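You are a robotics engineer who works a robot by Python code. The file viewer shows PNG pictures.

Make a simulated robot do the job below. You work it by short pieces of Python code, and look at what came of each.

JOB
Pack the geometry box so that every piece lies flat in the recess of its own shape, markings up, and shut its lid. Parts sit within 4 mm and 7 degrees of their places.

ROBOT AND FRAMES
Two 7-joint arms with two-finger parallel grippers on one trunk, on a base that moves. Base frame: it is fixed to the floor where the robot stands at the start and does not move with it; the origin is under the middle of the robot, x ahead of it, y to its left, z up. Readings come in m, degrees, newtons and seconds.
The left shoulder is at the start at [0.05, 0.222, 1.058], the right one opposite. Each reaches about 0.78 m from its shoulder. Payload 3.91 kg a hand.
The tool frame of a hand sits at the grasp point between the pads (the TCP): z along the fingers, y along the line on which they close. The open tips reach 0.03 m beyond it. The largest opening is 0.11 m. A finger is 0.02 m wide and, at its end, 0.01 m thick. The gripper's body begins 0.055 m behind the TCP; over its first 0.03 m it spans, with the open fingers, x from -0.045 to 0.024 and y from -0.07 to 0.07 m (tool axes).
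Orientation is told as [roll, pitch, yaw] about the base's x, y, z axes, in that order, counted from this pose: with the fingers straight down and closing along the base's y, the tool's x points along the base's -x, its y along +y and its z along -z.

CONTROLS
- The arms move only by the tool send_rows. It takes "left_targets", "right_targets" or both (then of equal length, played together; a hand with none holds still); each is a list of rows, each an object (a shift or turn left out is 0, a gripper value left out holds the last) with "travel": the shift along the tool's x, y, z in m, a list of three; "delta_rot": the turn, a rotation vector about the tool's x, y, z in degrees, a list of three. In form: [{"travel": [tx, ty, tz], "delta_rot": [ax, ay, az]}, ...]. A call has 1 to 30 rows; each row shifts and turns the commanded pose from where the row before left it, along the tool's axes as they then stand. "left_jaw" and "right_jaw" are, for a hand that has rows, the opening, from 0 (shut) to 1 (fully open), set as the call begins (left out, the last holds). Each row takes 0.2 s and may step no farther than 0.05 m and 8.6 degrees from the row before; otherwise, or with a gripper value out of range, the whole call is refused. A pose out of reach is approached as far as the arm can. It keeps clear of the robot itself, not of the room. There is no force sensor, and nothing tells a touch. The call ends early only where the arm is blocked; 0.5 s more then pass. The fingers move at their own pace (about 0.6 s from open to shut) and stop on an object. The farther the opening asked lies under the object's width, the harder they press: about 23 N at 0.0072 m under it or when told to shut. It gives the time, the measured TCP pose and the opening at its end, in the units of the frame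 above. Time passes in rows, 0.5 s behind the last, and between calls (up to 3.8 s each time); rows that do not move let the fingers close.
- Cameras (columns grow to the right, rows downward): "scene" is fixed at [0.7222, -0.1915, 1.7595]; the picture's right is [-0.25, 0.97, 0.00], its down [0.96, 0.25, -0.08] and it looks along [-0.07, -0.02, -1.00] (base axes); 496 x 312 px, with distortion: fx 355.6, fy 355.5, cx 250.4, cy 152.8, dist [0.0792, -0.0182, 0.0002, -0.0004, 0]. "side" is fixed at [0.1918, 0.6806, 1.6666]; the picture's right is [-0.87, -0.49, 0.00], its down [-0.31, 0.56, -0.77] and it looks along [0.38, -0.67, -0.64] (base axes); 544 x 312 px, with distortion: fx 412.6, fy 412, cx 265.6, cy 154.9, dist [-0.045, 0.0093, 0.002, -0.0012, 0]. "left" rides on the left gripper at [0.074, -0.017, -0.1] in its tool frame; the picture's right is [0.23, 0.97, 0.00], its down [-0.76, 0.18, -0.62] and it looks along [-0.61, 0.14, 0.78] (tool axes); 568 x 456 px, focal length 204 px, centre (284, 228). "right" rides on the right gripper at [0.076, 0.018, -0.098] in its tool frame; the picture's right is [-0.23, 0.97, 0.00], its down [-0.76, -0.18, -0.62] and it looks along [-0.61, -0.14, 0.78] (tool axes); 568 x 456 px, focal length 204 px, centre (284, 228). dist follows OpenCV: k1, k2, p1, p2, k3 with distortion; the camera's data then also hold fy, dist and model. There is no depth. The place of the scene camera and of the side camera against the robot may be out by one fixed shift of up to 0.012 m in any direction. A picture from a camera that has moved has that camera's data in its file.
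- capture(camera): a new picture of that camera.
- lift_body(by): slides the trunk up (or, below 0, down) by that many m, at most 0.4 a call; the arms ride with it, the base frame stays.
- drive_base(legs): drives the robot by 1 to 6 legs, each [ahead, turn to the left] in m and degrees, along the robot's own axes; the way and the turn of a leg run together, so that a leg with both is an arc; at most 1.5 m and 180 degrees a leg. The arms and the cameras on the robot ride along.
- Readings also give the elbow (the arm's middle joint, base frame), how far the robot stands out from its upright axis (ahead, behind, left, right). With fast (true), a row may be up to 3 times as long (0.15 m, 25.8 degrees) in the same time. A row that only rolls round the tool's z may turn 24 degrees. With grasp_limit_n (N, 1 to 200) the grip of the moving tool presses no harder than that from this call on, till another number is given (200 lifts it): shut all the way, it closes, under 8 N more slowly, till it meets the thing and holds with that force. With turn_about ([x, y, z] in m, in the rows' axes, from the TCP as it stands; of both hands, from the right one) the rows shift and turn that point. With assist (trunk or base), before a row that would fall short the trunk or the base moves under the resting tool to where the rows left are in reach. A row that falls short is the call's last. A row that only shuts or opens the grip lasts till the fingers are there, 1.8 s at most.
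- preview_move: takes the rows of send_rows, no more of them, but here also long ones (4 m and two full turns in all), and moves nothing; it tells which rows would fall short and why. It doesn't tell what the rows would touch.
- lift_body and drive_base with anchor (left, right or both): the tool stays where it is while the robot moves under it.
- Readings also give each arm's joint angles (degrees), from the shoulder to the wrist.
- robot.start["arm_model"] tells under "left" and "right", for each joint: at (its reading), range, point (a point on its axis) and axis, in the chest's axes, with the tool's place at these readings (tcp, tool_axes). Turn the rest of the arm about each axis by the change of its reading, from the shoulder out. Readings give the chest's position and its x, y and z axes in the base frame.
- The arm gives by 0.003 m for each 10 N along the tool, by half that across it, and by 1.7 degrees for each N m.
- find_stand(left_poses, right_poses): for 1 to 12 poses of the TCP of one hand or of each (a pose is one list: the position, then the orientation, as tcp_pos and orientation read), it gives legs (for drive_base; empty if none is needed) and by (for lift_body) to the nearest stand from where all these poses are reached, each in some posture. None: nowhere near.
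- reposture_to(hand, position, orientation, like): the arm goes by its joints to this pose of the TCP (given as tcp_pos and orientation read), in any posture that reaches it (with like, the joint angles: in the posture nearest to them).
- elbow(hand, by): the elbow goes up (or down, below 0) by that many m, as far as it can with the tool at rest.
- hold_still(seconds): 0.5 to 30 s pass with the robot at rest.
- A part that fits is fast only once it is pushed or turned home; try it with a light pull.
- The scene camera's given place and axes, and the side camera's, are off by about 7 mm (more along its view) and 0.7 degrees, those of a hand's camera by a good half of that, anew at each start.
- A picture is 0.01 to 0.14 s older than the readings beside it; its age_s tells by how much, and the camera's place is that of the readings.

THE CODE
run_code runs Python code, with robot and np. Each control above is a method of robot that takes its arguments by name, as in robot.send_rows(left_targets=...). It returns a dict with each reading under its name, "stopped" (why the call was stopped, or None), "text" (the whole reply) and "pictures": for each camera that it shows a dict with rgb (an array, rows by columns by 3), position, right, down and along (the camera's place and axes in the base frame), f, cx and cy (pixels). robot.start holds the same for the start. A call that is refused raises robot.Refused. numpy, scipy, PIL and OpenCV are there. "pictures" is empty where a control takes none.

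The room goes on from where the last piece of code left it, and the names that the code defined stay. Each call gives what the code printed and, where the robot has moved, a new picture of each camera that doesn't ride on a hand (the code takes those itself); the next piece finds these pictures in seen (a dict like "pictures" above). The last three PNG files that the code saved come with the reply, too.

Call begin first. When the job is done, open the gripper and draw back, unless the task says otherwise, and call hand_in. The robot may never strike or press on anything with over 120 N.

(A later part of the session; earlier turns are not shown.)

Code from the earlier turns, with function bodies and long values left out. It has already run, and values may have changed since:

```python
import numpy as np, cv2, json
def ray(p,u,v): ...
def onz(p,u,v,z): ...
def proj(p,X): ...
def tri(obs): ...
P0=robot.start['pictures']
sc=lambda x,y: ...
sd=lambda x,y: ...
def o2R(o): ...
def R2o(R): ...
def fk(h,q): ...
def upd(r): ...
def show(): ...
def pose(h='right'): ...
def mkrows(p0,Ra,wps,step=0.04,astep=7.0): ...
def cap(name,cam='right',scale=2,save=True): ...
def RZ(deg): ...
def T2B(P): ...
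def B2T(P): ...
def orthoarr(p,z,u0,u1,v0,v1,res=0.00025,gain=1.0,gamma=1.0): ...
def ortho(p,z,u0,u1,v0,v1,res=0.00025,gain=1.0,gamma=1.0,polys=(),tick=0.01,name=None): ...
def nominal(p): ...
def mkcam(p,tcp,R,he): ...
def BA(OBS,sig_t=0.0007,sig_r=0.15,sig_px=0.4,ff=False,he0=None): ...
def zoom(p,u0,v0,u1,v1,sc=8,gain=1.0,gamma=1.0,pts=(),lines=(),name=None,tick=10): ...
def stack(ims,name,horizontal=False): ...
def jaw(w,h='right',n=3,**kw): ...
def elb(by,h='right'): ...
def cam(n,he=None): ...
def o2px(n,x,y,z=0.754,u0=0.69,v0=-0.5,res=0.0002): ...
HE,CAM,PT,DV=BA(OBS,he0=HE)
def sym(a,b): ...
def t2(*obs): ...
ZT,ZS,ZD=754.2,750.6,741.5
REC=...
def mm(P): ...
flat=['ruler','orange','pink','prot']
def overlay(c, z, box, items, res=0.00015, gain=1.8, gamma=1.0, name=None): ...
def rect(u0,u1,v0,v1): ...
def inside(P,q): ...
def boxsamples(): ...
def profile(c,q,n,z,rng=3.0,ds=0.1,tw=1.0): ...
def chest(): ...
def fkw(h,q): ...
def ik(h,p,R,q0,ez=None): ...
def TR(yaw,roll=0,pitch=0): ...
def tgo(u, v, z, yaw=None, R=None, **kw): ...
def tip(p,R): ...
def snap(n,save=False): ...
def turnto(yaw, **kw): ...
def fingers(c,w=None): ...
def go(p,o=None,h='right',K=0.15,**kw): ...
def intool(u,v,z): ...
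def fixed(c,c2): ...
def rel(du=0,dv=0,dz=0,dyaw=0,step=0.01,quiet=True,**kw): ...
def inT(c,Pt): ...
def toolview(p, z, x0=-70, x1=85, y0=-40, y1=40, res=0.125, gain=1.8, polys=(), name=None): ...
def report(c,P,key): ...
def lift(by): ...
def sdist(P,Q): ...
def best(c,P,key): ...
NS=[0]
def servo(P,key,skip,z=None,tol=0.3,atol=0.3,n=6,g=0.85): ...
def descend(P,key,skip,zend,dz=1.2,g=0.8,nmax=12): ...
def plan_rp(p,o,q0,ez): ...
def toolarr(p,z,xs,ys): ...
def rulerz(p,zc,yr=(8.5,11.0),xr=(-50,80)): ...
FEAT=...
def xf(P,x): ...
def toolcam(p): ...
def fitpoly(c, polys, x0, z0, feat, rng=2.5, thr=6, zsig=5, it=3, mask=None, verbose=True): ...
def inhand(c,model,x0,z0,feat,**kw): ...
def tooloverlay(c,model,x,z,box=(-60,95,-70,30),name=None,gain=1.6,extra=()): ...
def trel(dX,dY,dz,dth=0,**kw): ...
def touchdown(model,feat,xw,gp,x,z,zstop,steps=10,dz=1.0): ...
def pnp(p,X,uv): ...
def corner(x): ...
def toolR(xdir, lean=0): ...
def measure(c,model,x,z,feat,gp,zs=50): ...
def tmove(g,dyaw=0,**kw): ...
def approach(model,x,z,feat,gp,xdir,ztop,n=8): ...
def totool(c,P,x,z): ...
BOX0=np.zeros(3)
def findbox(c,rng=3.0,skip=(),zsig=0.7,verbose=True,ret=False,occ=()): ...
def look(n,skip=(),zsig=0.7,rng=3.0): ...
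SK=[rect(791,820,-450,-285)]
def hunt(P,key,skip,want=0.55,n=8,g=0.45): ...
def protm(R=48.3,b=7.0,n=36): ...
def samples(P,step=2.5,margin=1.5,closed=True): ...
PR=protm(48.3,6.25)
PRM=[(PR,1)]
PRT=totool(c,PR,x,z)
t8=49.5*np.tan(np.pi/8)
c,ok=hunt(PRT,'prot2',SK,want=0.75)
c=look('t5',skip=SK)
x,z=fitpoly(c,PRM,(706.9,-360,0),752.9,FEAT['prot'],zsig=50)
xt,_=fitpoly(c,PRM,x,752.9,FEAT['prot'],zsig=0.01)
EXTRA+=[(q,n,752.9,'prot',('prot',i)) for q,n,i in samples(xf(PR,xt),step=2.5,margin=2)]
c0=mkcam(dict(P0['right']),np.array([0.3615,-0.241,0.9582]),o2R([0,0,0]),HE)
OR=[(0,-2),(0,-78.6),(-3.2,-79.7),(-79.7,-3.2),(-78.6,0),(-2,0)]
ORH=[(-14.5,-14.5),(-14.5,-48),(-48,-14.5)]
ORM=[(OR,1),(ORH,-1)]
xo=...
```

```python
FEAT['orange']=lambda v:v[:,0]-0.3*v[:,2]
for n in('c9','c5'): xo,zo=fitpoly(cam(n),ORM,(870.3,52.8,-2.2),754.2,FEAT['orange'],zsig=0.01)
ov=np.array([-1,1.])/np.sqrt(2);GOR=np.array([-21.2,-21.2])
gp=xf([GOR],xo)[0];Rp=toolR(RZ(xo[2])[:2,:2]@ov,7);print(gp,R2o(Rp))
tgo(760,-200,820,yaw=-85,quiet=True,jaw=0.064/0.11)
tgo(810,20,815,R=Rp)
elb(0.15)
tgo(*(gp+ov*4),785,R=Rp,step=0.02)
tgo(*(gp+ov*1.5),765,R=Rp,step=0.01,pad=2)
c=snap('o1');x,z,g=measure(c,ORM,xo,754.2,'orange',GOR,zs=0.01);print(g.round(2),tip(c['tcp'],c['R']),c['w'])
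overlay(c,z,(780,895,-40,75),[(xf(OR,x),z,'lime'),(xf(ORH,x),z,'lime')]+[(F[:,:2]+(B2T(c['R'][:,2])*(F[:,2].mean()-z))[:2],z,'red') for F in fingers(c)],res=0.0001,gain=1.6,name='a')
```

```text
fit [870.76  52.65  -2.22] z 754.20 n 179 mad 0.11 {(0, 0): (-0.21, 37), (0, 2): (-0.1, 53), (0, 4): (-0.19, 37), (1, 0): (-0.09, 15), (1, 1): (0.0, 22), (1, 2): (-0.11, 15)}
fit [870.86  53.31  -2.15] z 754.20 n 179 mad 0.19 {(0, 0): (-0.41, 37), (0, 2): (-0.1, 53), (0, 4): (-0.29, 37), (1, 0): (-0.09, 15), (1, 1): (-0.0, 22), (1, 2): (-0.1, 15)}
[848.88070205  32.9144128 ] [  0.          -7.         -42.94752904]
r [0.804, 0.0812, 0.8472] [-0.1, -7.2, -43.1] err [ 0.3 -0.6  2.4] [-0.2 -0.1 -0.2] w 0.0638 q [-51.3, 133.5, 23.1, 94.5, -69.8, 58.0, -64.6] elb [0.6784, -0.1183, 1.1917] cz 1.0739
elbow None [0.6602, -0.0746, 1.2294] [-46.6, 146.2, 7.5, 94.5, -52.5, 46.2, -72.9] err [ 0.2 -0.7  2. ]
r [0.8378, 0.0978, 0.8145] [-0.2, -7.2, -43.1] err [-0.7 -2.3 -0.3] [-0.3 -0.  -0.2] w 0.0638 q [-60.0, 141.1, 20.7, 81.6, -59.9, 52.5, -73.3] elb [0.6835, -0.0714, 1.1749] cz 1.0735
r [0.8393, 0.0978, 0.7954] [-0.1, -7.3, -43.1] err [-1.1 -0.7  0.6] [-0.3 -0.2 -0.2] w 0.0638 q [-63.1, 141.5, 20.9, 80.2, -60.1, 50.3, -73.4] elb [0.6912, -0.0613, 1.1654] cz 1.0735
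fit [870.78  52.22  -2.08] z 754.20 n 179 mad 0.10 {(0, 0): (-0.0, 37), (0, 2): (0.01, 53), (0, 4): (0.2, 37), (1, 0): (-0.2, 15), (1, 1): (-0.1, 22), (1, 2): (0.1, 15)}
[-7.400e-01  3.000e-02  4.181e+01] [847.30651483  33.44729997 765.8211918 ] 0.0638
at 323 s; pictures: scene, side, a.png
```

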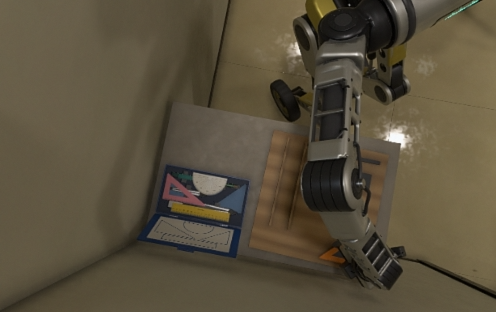

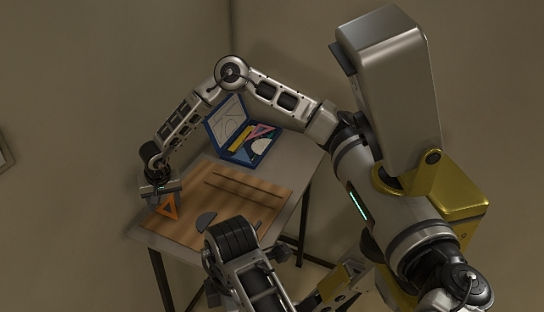

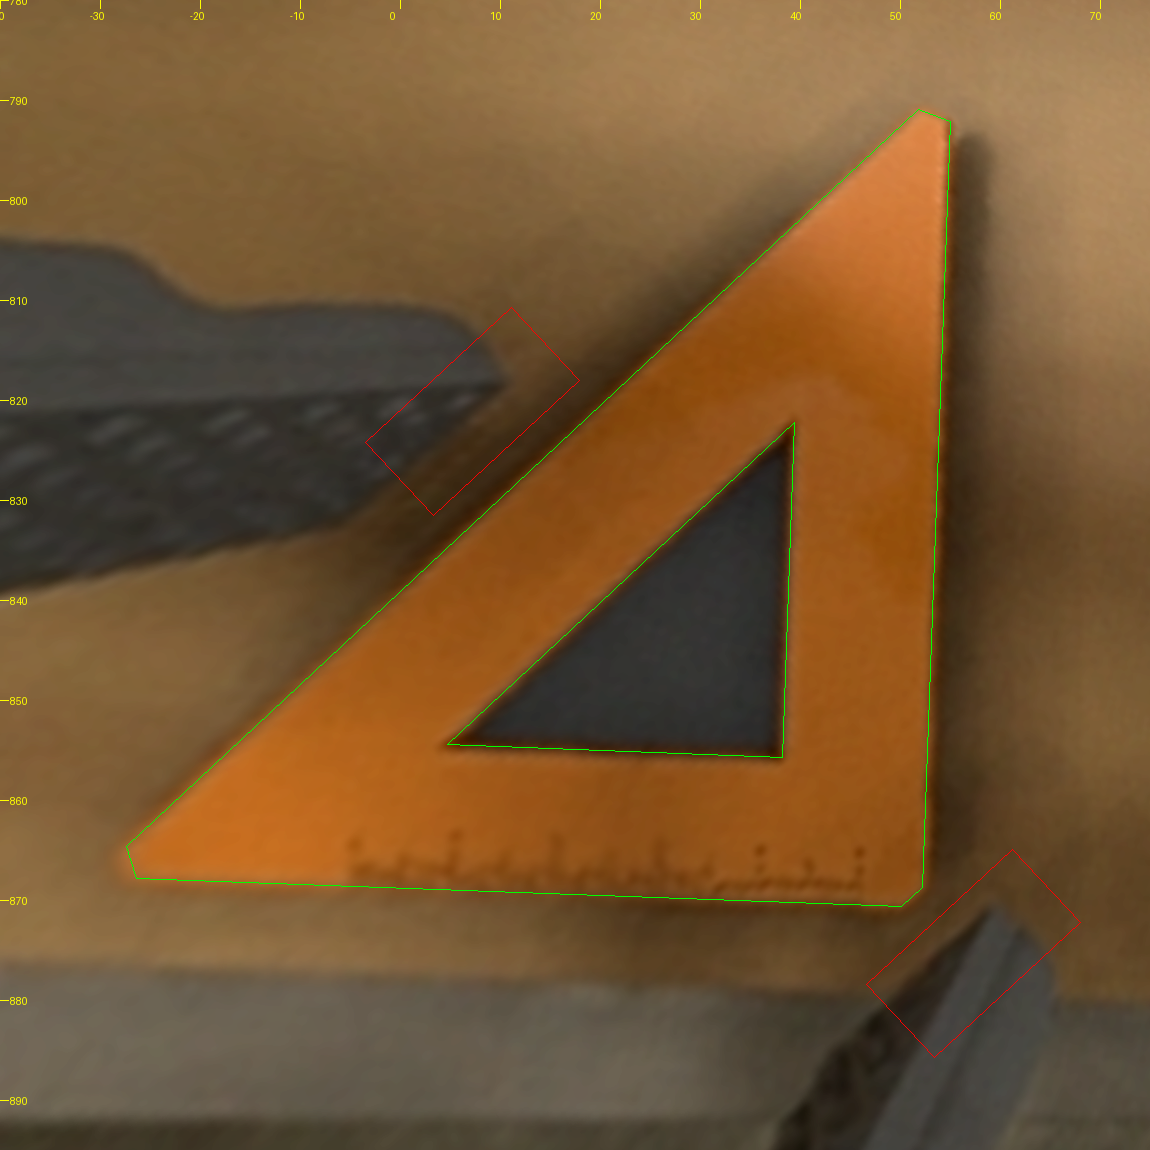

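```python
show()
import inspect
print(x,z,GOR,ov,SK,BOX0)
print(OR,ORH)
```

```text
{'stopped': None, 'clock': 322.6, 'right_tcp_pos': [0.8393, 0.0978, 0.7954], 'right_orientation': [-0.1, -7.3, -43.1], 'right_grip_width': 0.0638, 'right_joint angles': [-63.1, 141.5, 20.9, 80.2, -60.1, 50.3, -73.4], 'right_elbow': [0.6912, -0.0613, 1.1654], 'robot x, y, heading': [0.2167, 0.0362, 44.4], 'chest position': [0.2145, 0.0312, 1.0735]}
[870.77849896  52.22132865  -2.07584975] 754.2000933178139 [-21.2 -21.2] [-0.70710678  0.70710678] [[(791, -450), (791, -285), (820, -285), (820, -450)], [(717.2, -479.5), (715.3, -475.9), (784.3, -355.6), (788.7, -356.4), (788.7, -476.5), (785.7, -479.5)], [(699.6, -409.5), (699.6, -310.5), (np.float64(706.9), np.float64(-310.5)), (np.float64(715.495584794513), np.float64(-311.2520162258957)), (np.float64(723.8299970946206), np.float64(-313.48521527109756)), (np.float64(731.65), np.float64(-317.13174251267026)), (np.float64(738.7179866794837), np.float64(-322.08080006561056)), (np.float64(744.8191999343894), np.float64(-328.1820133205163)), (np.float64(749.7682574873297), np.float64(-335.25)), (np.float64(753.4147847289024), np.float64(-343.0700029053794)), (np.float64(755.6479837741043), np.float64(-351.40441520548694)), (np.float64(756.4), np.float64(-360.0)), (np.float64(755.6479837741043), np.float64(-368.59558479451306)), (np.float64(753.4147847289024), np.float64(-376.9299970946206)), (np.float64(749.7682574873297), np.float64(-384.75)), (np.float64(744.8191999343894), np.float64(-391.8179866794837)), (np.float64(738.7179866794837), np.float64(-397.9191999343894)), (np.float64(731.65), np.float64(-402.86825748732974)), (np.float64(723.8299970946206), np.float64(-406.51478472890244)), (np.float64(715.495584794513), np.float64(-408.7479837741043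)), (np.float64(706.9), np.float64(-409.5))]] [ 2.4  -0.2  -0.05]
[(0, -2), (0, -78.6), (-3.2, -79.7), (-79.7, -3.2), (-78.6, 0), (-2, 0)] [(-14.5, -14.5), (-14.5, -48), (-48, -14.5)]
at 323 s; pictures: none, as the robot has not moved
```

```python
c,x,z=approach(ORM,x,z,'orange',GOR,ov,28.7)
show()
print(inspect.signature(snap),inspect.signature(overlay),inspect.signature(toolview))
from PIL import Image
Image.fromarray(c['rgb']).resize((1136,912),Image.LANCZOS).save('a.png')
```

```text
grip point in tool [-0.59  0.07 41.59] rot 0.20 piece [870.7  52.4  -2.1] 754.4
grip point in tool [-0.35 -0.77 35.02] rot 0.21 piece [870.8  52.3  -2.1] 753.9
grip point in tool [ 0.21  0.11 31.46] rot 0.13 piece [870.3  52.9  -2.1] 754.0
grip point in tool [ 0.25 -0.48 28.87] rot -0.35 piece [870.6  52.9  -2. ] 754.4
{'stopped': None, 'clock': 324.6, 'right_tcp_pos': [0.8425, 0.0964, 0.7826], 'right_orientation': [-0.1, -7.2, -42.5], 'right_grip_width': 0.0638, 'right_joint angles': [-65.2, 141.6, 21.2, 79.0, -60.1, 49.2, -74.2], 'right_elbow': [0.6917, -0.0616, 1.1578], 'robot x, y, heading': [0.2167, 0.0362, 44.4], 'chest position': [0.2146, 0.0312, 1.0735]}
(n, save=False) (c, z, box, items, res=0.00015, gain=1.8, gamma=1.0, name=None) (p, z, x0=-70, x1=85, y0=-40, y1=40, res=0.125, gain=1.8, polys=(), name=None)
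at 325 s; pictures: scene, side, a.png
```

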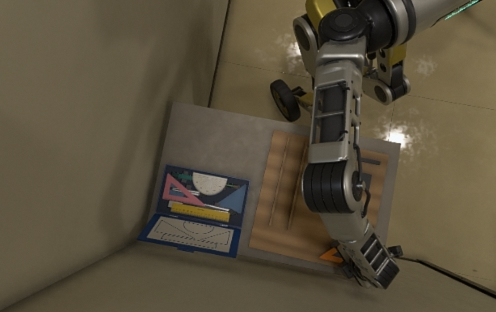

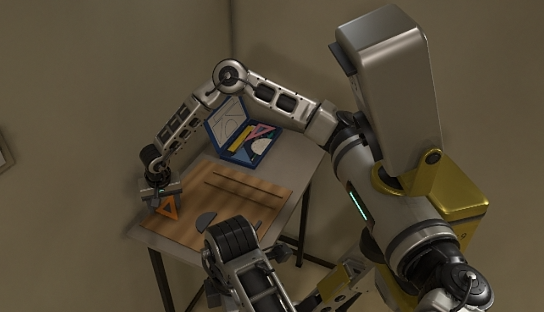

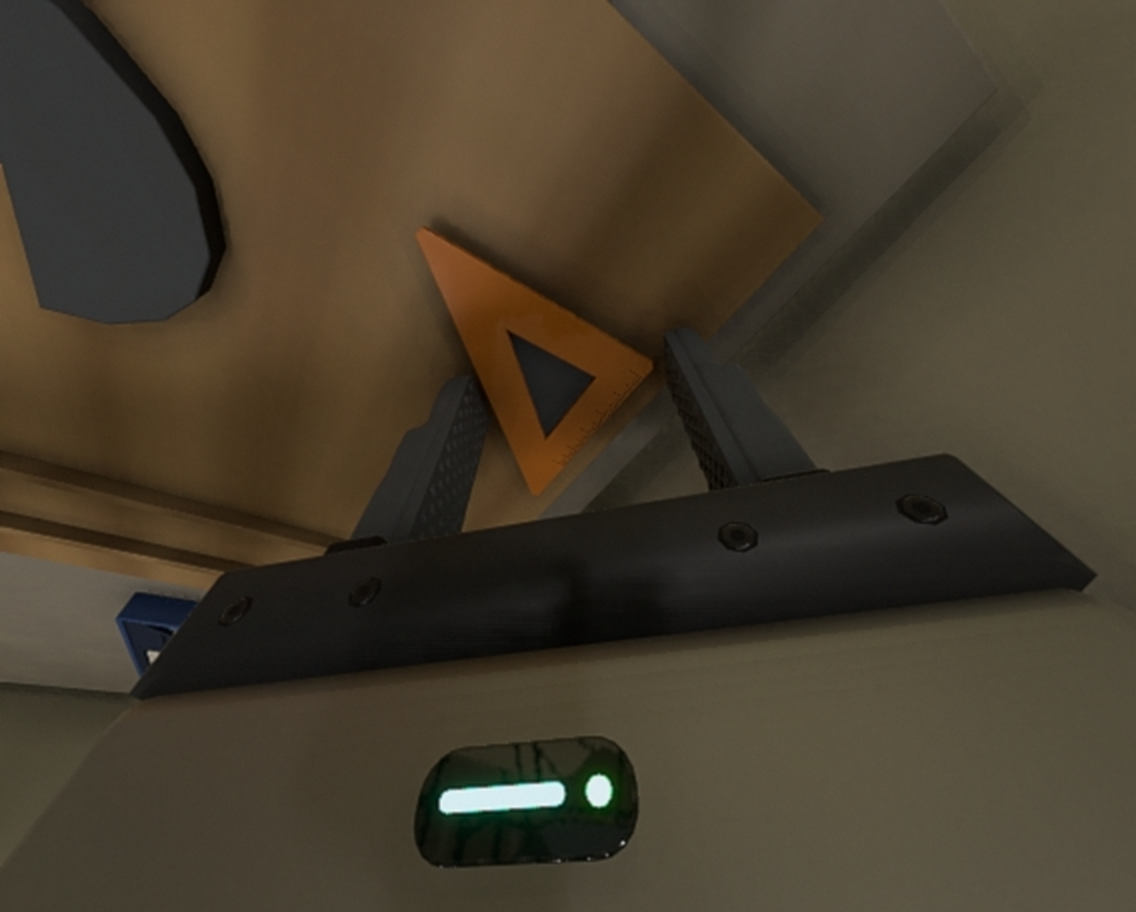

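```python
w=jaw(0,n=7,grasp_limit_n=10);print('w',w)
NS[0]+=1;c=snap('v%d'%NS[0]);x,z,g=measure(c,ORM,x,z,'orange',GOR);print(x,z,g)
rel(0,0,6,pad=2,step=0.004)
NS[0]+=1;c=snap('v%d'%NS[0]);x,z,g=measure(c,ORM,x,z+6,'orange',GOR);print(x,z,g,c['w'])
Image.fromarray(c['rgb'][60:330,130:430]).resize((1200,1080),Image.LANCZOS).save('a.png')
show()
```

```text
w 0.0564
fit [870.84  53.27  -1.92] z 754.51 n 177 mad 0.11 {(0, 0): (-0.12, 35), (0, 2): (0.0, 53), (0, 4): (0.19, 37), (1, 0): (-0.18, 15), (1, 1): (-0.11, 22), (1, 2): (0.1, 15)}
[870.84443235  53.27467165  -1.9233076 ] 754.5093957418677 [1.84841231e-01 1.51717991e-02 2.86929839e+01]
fit [870.96  53.9   -1.95] z 760.34 n 174 mad 0.10 {(0, 0): (-0.05, 32), (0, 2): (-0.0, 53), (0, 4): (0.1, 37), (1, 0): (0.0, 15), (1, 1): (0.1, 22), (1, 2): (0.39, 15)}
[870.95863821  53.90337411  -1.95445697] 760.343180116575 [ 0.42834411  0.07297747 28.60591602] 0.0564
{'stopped': None, 'clock': 327.5, 'right_tcp_pos': [0.8423, 0.0973, 0.789], 'right_orientation': [-0.1, -7.2, -42.5], 'right_grip_width': 0.0564, 'right_joint angles': [-64.2, 141.5, 21.1, 79.3, -60.0, 49.9, -74.4], 'right_elbow': [0.6938, -0.0649, 1.1617], 'robot x, y, heading': [0.2167, 0.0362, 44.4], 'chest position': [0.2146, 0.0312, 1.0735]}
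at 328 s; pictures: scene, side, a.png
```

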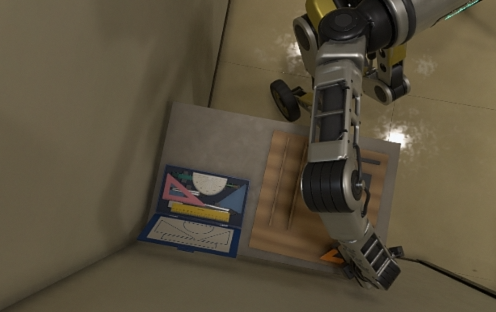

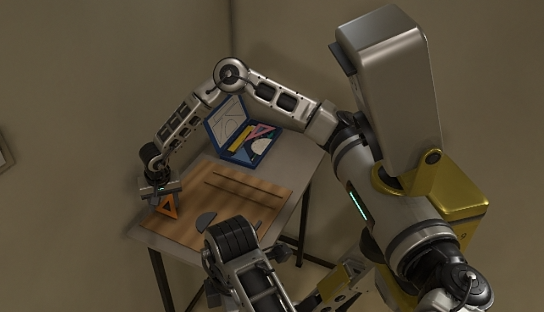

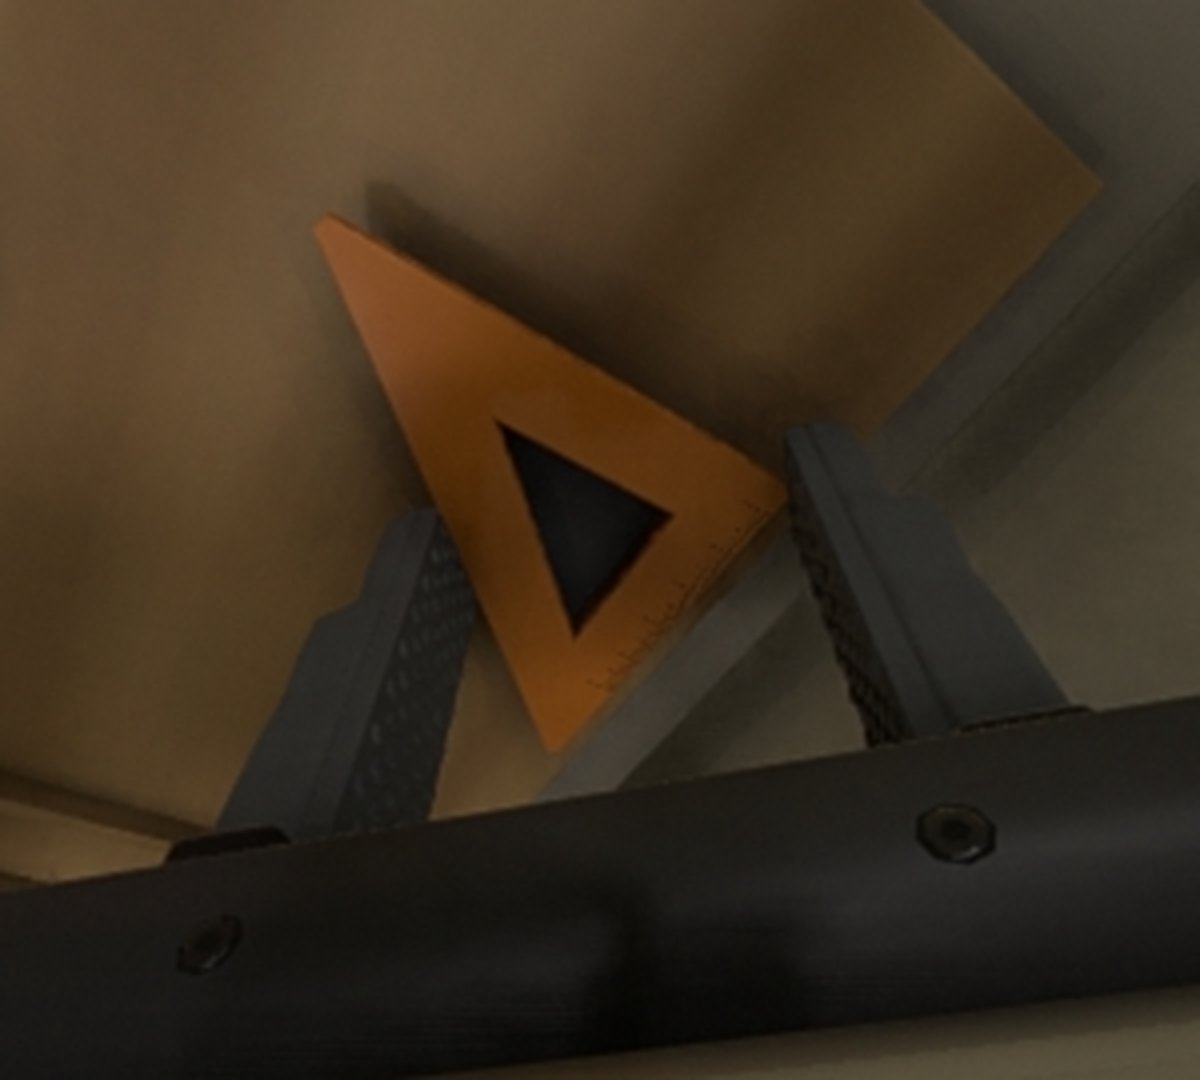

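```python
ORT=totool(c,OR,x,z);OCC=[ORT];print(ORT.round(1))
rel(-5,-5,36,pad=1,step=0.012)
Ro=toolR(ov,7)
tgo(769,-150,795,R=Ro,step=0.025,pad=1)
tgo(768.6,-278.6,790,R=Ro,step=0.02,pad=2)
show()
NS[0]+=1;c=look('v%d'%NS[0],skip=SK)
report(c,ORT,'orange');print(best(c,ORT,'orange'))
Image.fromarray(c['rgb']).resize((1136,912),Image.LANCZOS).save('a.png')
```

```text
[[ -1.1  28.6  28.7]
 [-54.6 -25.8  35.6]
 [-53.1 -28.8  35.4]
 [ 54.2 -28.3  21.9]
 [ 55.7 -25.3  21.7]
 [  1.7  28.6  28.4]]
r [0.7747, -0.0919, 0.8249] [0.0, -6.8, -41.3] err [-0.5 -1.   0.1] [ 0.1  0.2 -0.5] w 0.0564 q [-14.0, 121.0, -23.7, 112.8, -79.1, 46.4, -76.1] elb [0.6278, -0.2391, 1.2136] cz 1.0735
r [0.7836, -0.2173, 0.8187] [-0.1, -6.8, -40.8] err [-0.6  1.9 -1.1] [ 0.1  0.2 -0. ] w 0.0564 q [5.6, 122.3, -55.3, 106.2, -69.6, 38.7, -103.3] elb [0.5866, -0.2797, 1.2183] cz 1.0735
{'stopped': None, 'clock': 333.3, 'right_tcp_pos': [0.7836, -0.2173, 0.8187], 'right_orientation': [-0.1, -6.8, -40.8], 'right_grip_width': 0.0564, 'right_joint angles': [5.6, 122.3, -55.3, 106.2, -69.6, 38.7, -103.3], 'right_elbow': [0.5866, -0.2797, 1.2183], 'robot x, y, heading': [0.2167, 0.0362, 44.4], 'chest position': [0.2146, 0.0312, 1.0735]}
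box at du,dv 2.46 0.05 rot -0.10 dz 0.25  n 77 mad 0.10
tip [ 765.93 -277.42  788.9 ] ori [ -0.09  -6.85 -44.9 ] | cmd [ 768.53 -278.31  789.84] w 0.0564
piece [[786.8, -257.8, 790.2], [786.6, -334.4, 789.9], [783.4, -335.5, 789.9], [707.1, -258.8, 790.5], [708.2, -255.6, 790.5], [784.8, -255.8, 790.3]]
clear [0.5, 1.8, 1.6, 0.7, -0.3, -0.1]
(array([ 0.35754727, -1.42986192,  0.16895072]), array([ 0.55459769, -0.32225329,  0.37651118,  1.57801393,  2.84648631,
        1.55119606]), array([1.42691192, 1.27736026, 1.20364561, 1.2783768 , 1.37283113,
       0.95055605]))
at 333 s; pictures: scene, side, a.png
```

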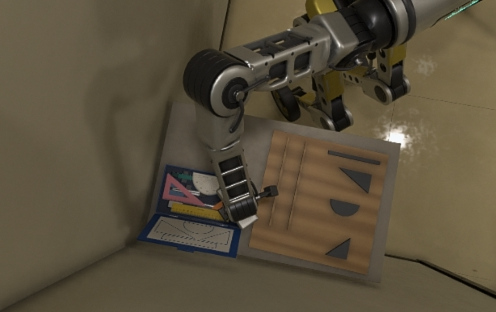

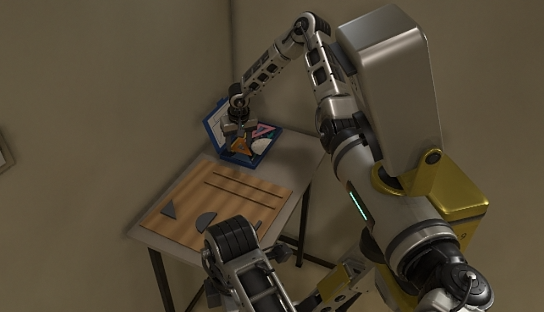

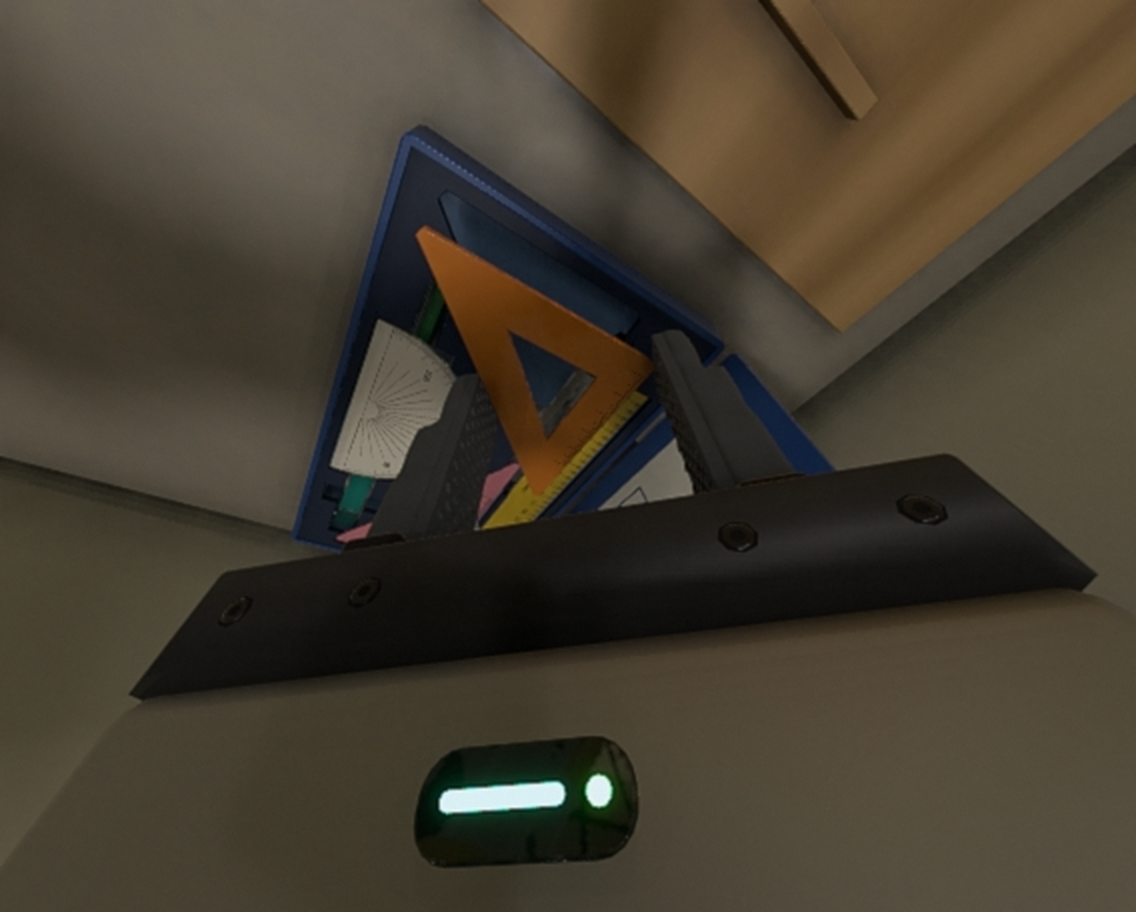

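```python
rel(0.3,-1.2,-12,pad=2,step=0.006)
c=servo(ORT,'orange',SK,z=769,n=3)
c=servo(ORT,'orange',SK,z=763,n=3)
report(c,ORT,'orange')
Q=inT(c,ORT)
# check the piece has not moved in the hand
xx=np.r_[Q[0,:2]+[0,2],0.];xx,zz=fitpoly(c,ORM,xx,Q[:,2].mean(),FEAT['orange'],zsig=50)
print((totool(c,OR,xx,zz)-ORT).round(2))
Image.fromarray(c['rgb'][20:320,110:450]).resize((1190,1050),Image.LANCZOS).save('a.png')
```

```text
box at du,dv 2.15 -0.87 rot -0.17 dz -0.45  n 96 mad 0.10
tip [ 767.11 -277.54  777.86] ori [ -0.09  -6.89 -44.91] | cmd [ 768.83 -279.51  777.84] w 0.0564
   need [-0.82 -1.31  0.18] dz -8.9 clear [ 1.7 -0.2 -0.3  0.4  2.4  2.3] best 0.95
box at du,dv 3.02 -1.24 rot -0.13 dz -0.39  n 84 mad 0.10
tip [ 765.4  -279.1   769.17] ori [-4.000e-02 -6.800e+00 -4.484e+01] | cmd [ 768.14 -280.63  768.98] w 0.0564
   need [0.89 0.25 0.1 ] dz -0.2 clear [0.7 1.4 2.  2.1 1.4 0.1] best 0.95
box at du,dv 1.93 -1.08 rot -0.13 dz 0.41  n 87 mad 0.10
tip [ 766.46 -278.97  769.03] ori [-4.000e-02 -6.850e+00 -4.483e+01] | cmd [ 768.89 -280.42  768.98] w 0.0564
   need [-0.17  0.13  0.09] dz -0.0 clear [1.6 1.3 1.2 1.1 1.2 0.9] best 0.96
box at du,dv 1.93 -1.02 rot -0.13 dz 0.40  n 86 mad 0.10
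tip [ 766.48 -279.03  769.04] ori [-4.000e-02 -6.850e+00 -4.484e+01] | cmd [ 768.89 -280.42  768.98] w 0.0564
   need [-0.19  0.19  0.1 ] dz -6.0 clear [1.7 1.4 1.2 1.1 1.1 0.9] best 0.95
box at du,dv 2.98 -0.73 rot -0.09 dz -0.27  n 72 mad 0.08
tip [ 766.25 -278.96  762.9 ] ori [ -0.14  -6.79 -44.86] | cmd [ 768.73 -280.26  762.94] w 0.0564
   need [0.04 0.11 0.13] dz 0.1 clear [1.4 1.3 1.3 1.3 1.3 0.7] best 0.95
piece [[787.1, -259.3, 764.2], [787.0, -335.9, 763.9], [783.7, -337.0, 763.9], [707.4, -260.4, 764.6], [708.5, -257.2, 764.6], [785.1, -257.3, 764.2]]
clear [1.3, 1.3, 0.7, 1.0, 1.3, 1.3]
fit [ 7.8688e+02 -2.5692e+02  1.5000e-01] z 764.90 n 157 mad 0.11 {(0, 0): (-0.0, 15), (0, 2): (0.09, 53), (0, 4): (0.1, 37), (1, 0): (0.11, 15), (1, 1): (0.2, 22), (1, 2): (0.39, 15)}
[[ 0.38  0.12 -0.73]
 [ 0.07  0.39 -1.05]
 [ 0.05  0.38 -1.04]
 [ 0.14 -0.16 -0.32]
 [ 0.16 -0.16 -0.31]
 [ 0.38  0.11 -0.72]]
at 337 s; pictures: scene, side, a.png
```

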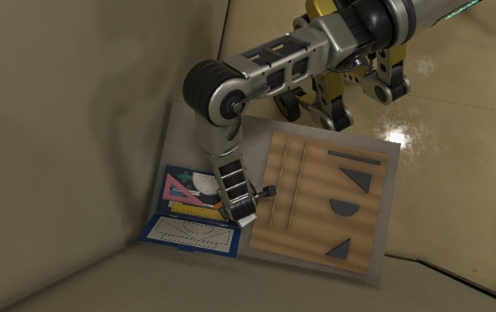

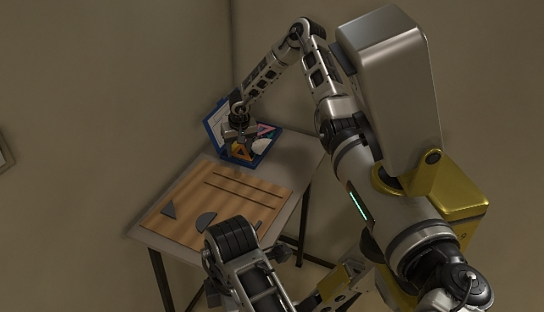

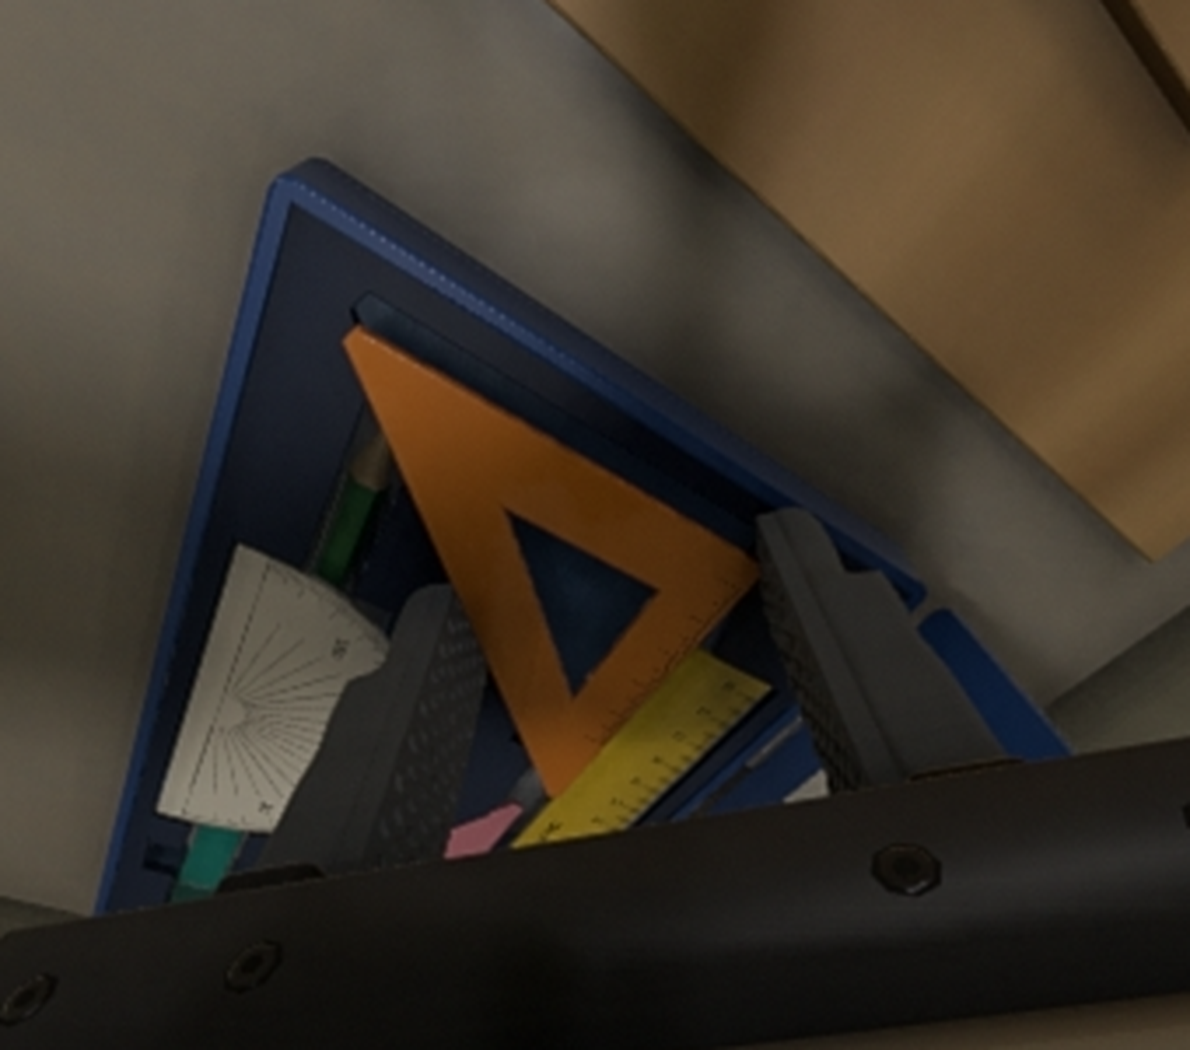

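```python
rel(0,0,-3.2,pad=3,step=0.003)
c,ok=hunt(ORT,'orange',SK,want=0.6,n=4)
Q=report(c,ORT,'orange')
overlay(c,ZT,(685,835,-350,-238),[(REC['orange'],ZT,(0,255,0)),(Q[:,:2],ZT,(255,0,0))],res=0.00013,gain=2.6,name='a.png')
```

```text
box at du,dv 2.57 -1.10 rot -0.10 dz -0.36  n 66 mad 0.10
tip [ 766.12 -279.03  759.24] ori [ -0.09  -6.83 -44.84] | cmd [ 768.73 -280.26  759.74] w 0.0564
   need [0.17 0.19 0.1 ] min clear 0.60 of 0.95
piece [[787.0, -259.4, 760.6], [786.8, -336.0, 760.2], [783.6, -337.1, 760.2], [707.3, -260.5, 760.9], [708.4, -257.3, 760.9], [785.0, -257.4, 760.6]]
clear [1.4, 1.3, 0.6, 0.8, 1.3, 1.5]
at 338 s; pictures: scene, side, a.png.png
```

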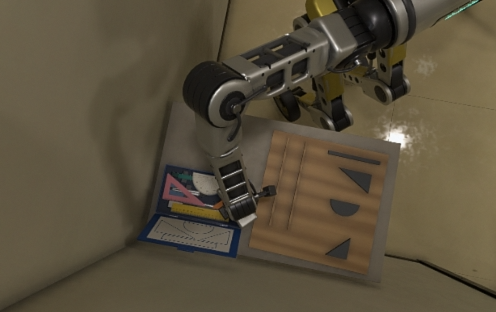

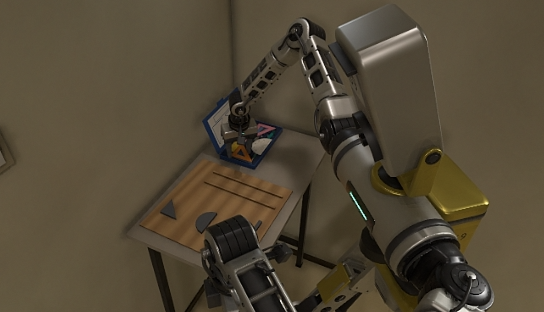

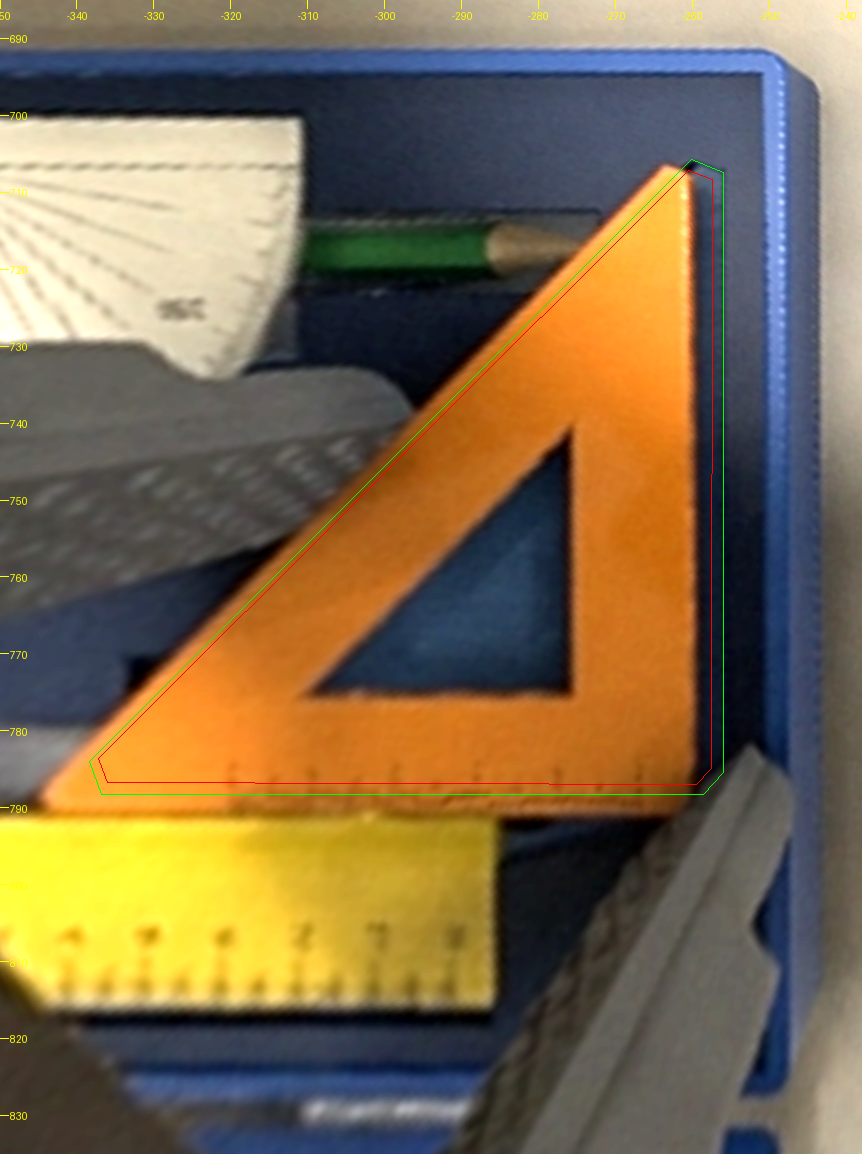

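```python
w=jaw(0.0615,n=4);print(w)
rel(0,0,10,pad=1,step=0.005)
OCC=[]
SK2=SK+[[(706,-256),(789,-256),(789,-339),(783,-339),(705,-261)]]
NS[0]+=1;c=look('v%d'%NS[0],skip=SK2)
xo2,zo2=fitpoly(c,ORM,np.array([787.2,-257.1,0.]),753.5,FEAT['orange'],zsig=50)
overlay(c,753,(685,835,-350,-238),[(REC['orange'],753,(0,255,0))],res=0.00013,gain=2.6,name='a')
```

```text
0.0621
box at du,dv 3.23 -1.56 rot -0.07 dz -0.09  n 114 mad 0.10
tip [ 764.82 -278.1   769.51] ori [ -0.09  -6.83 -44.79] | cmd [ 768.73 -280.26  769.74] w 0.0621
fit [ 7.8714e+02 -2.5750e+02  1.0000e-02] z 753.84 n 179 mad 0.10 {(0, 0): (0.01, 37), (0, 2): (0.0, 53), (0, 4): (0.0, 37), (1, 0): (-0.11, 15), (1, 1): (0.0, 22), (1, 2): (-0.1, 15)}
at 340 s; pictures: scene, side, a.png
```

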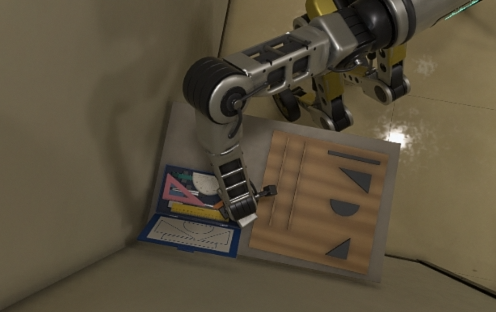

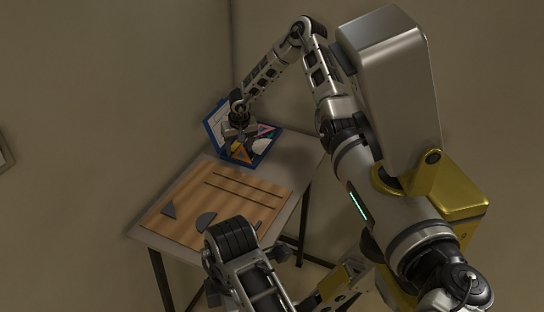

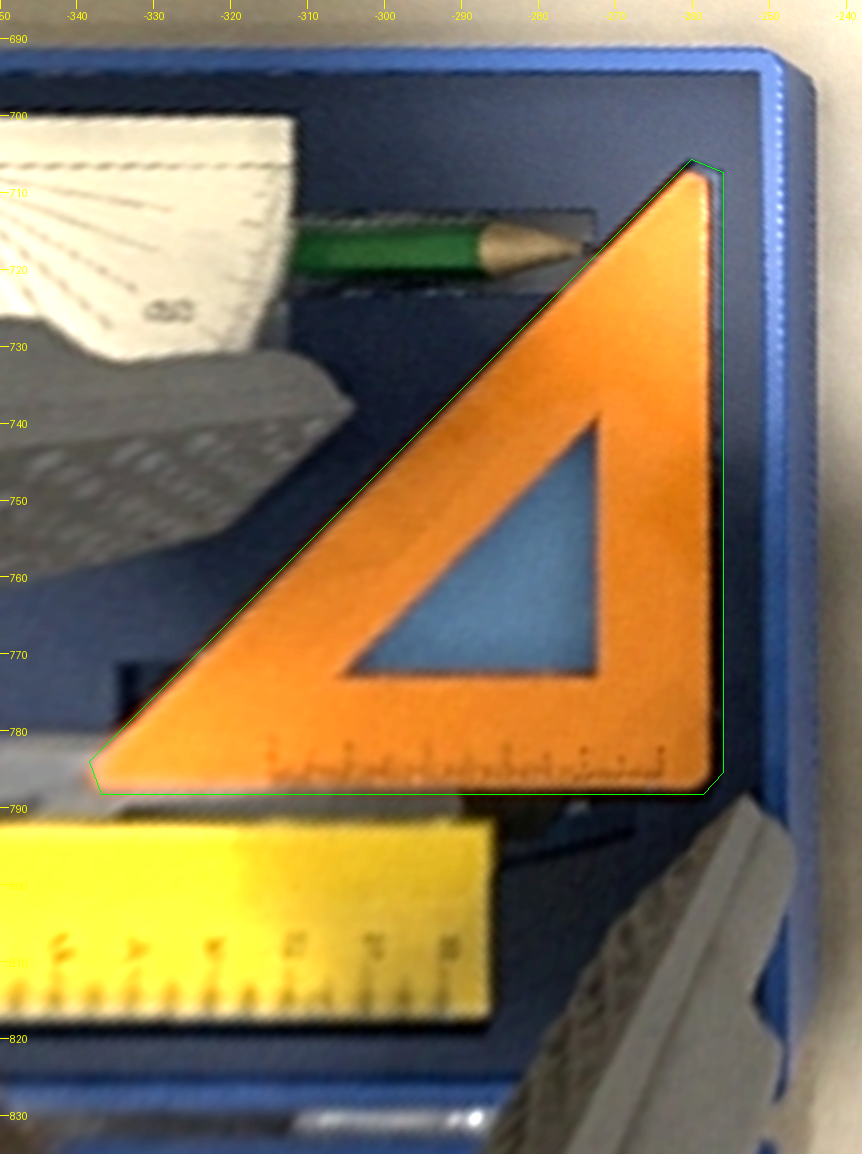

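```python
SK=SK2
rel(0,0,20,pad=0,step=0.012)
V={}
tgo(765,-290,790,yaw=-20,jaw=1.0,pad=2,step=0.02)
tgo(775,-300,785,yaw=0,pad=3,step=0.02)
V['a']=look('fa',skip=SK)
tgo(775,-368,785,yaw=0,pad=3,step=0.02)
V['b']=look('fb',skip=SK)
show()
overlay(V['b'],753,(685,835,-495,-238),[],res=0.0002,gain=2.2,name='a')
Image.fromarray(V['b']['rgb']).resize((1136,912),Image.LANCZOS).save('b.png')
```

```text
r [0.7848, -0.2336, 0.8198] [0.2, 0.3, -15.8] err [ 0.6 -0.4 -0.2] [ 0.3  0.2 -0. ] w 0.1102 q [17.2, 118.0, -62.0, 99.3, -61.9, 48.0, -141.0] elb [0.5749, -0.3034, 1.1973] cz 1.0735
r [0.7954, -0.2433, 0.8164] [-0.2, -0.2, 4.3] err [ 0.5 -0.9  1.4] [-0.2 -0.2  0.1] w 0.1102 q [20.6, 115.7, -63.7, 95.9, -64.0, 50.2, -161.9] elb [0.5796, -0.3076, 1.183] cz 1.0735
box at du,dv 2.55 0.17 rot -0.11 dz -0.02  n 260 mad 0.27
tip [ 772.8  -300.42  785.44] ori [-0.2  -0.2   0.21] | cmd [ 775.07 -300.14  785.21] w 0.1102
r [0.8004, -0.3102, 0.8145] [-0.2, -0.1, 4.2] err [ 0.5  0.1 -0.5] [-0.2 -0.1 -0. ] w 0.1102 q [42.7, 114.2, -81.1, 86.4, -66.8, 57.4, -172.7] elb [0.5531, -0.3375, 1.1539] cz 1.0737
box at du,dv 2.89 0.02 rot -0.13 dz -0.10  n 288 mad 0.32
tip [ 772.82 -367.77  784.98] ori [-0.23 -0.09  0.13] | cmd [ 775.08 -368.    784.93] w 0.1102
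{'stopped': None, 'clock': 344.8, 'right_tcp_pos': [0.8004, -0.3102, 0.8145], 'right_orientation': [-0.2, -0.1, 4.2], 'right_grip_width': 0.1102, 'right_joint angles': [42.7, 114.2, -81.1, 86.4, -66.8, 57.4, -172.7], 'right_elbow': [0.5531, -0.3375, 1.1539], 'robot x, y, heading': [0.2167, 0.0362, 44.4], 'chest position': [0.2146, 0.0311, 1.0737]}
at 345 s; pictures: scene, side, a.png, b.png
```

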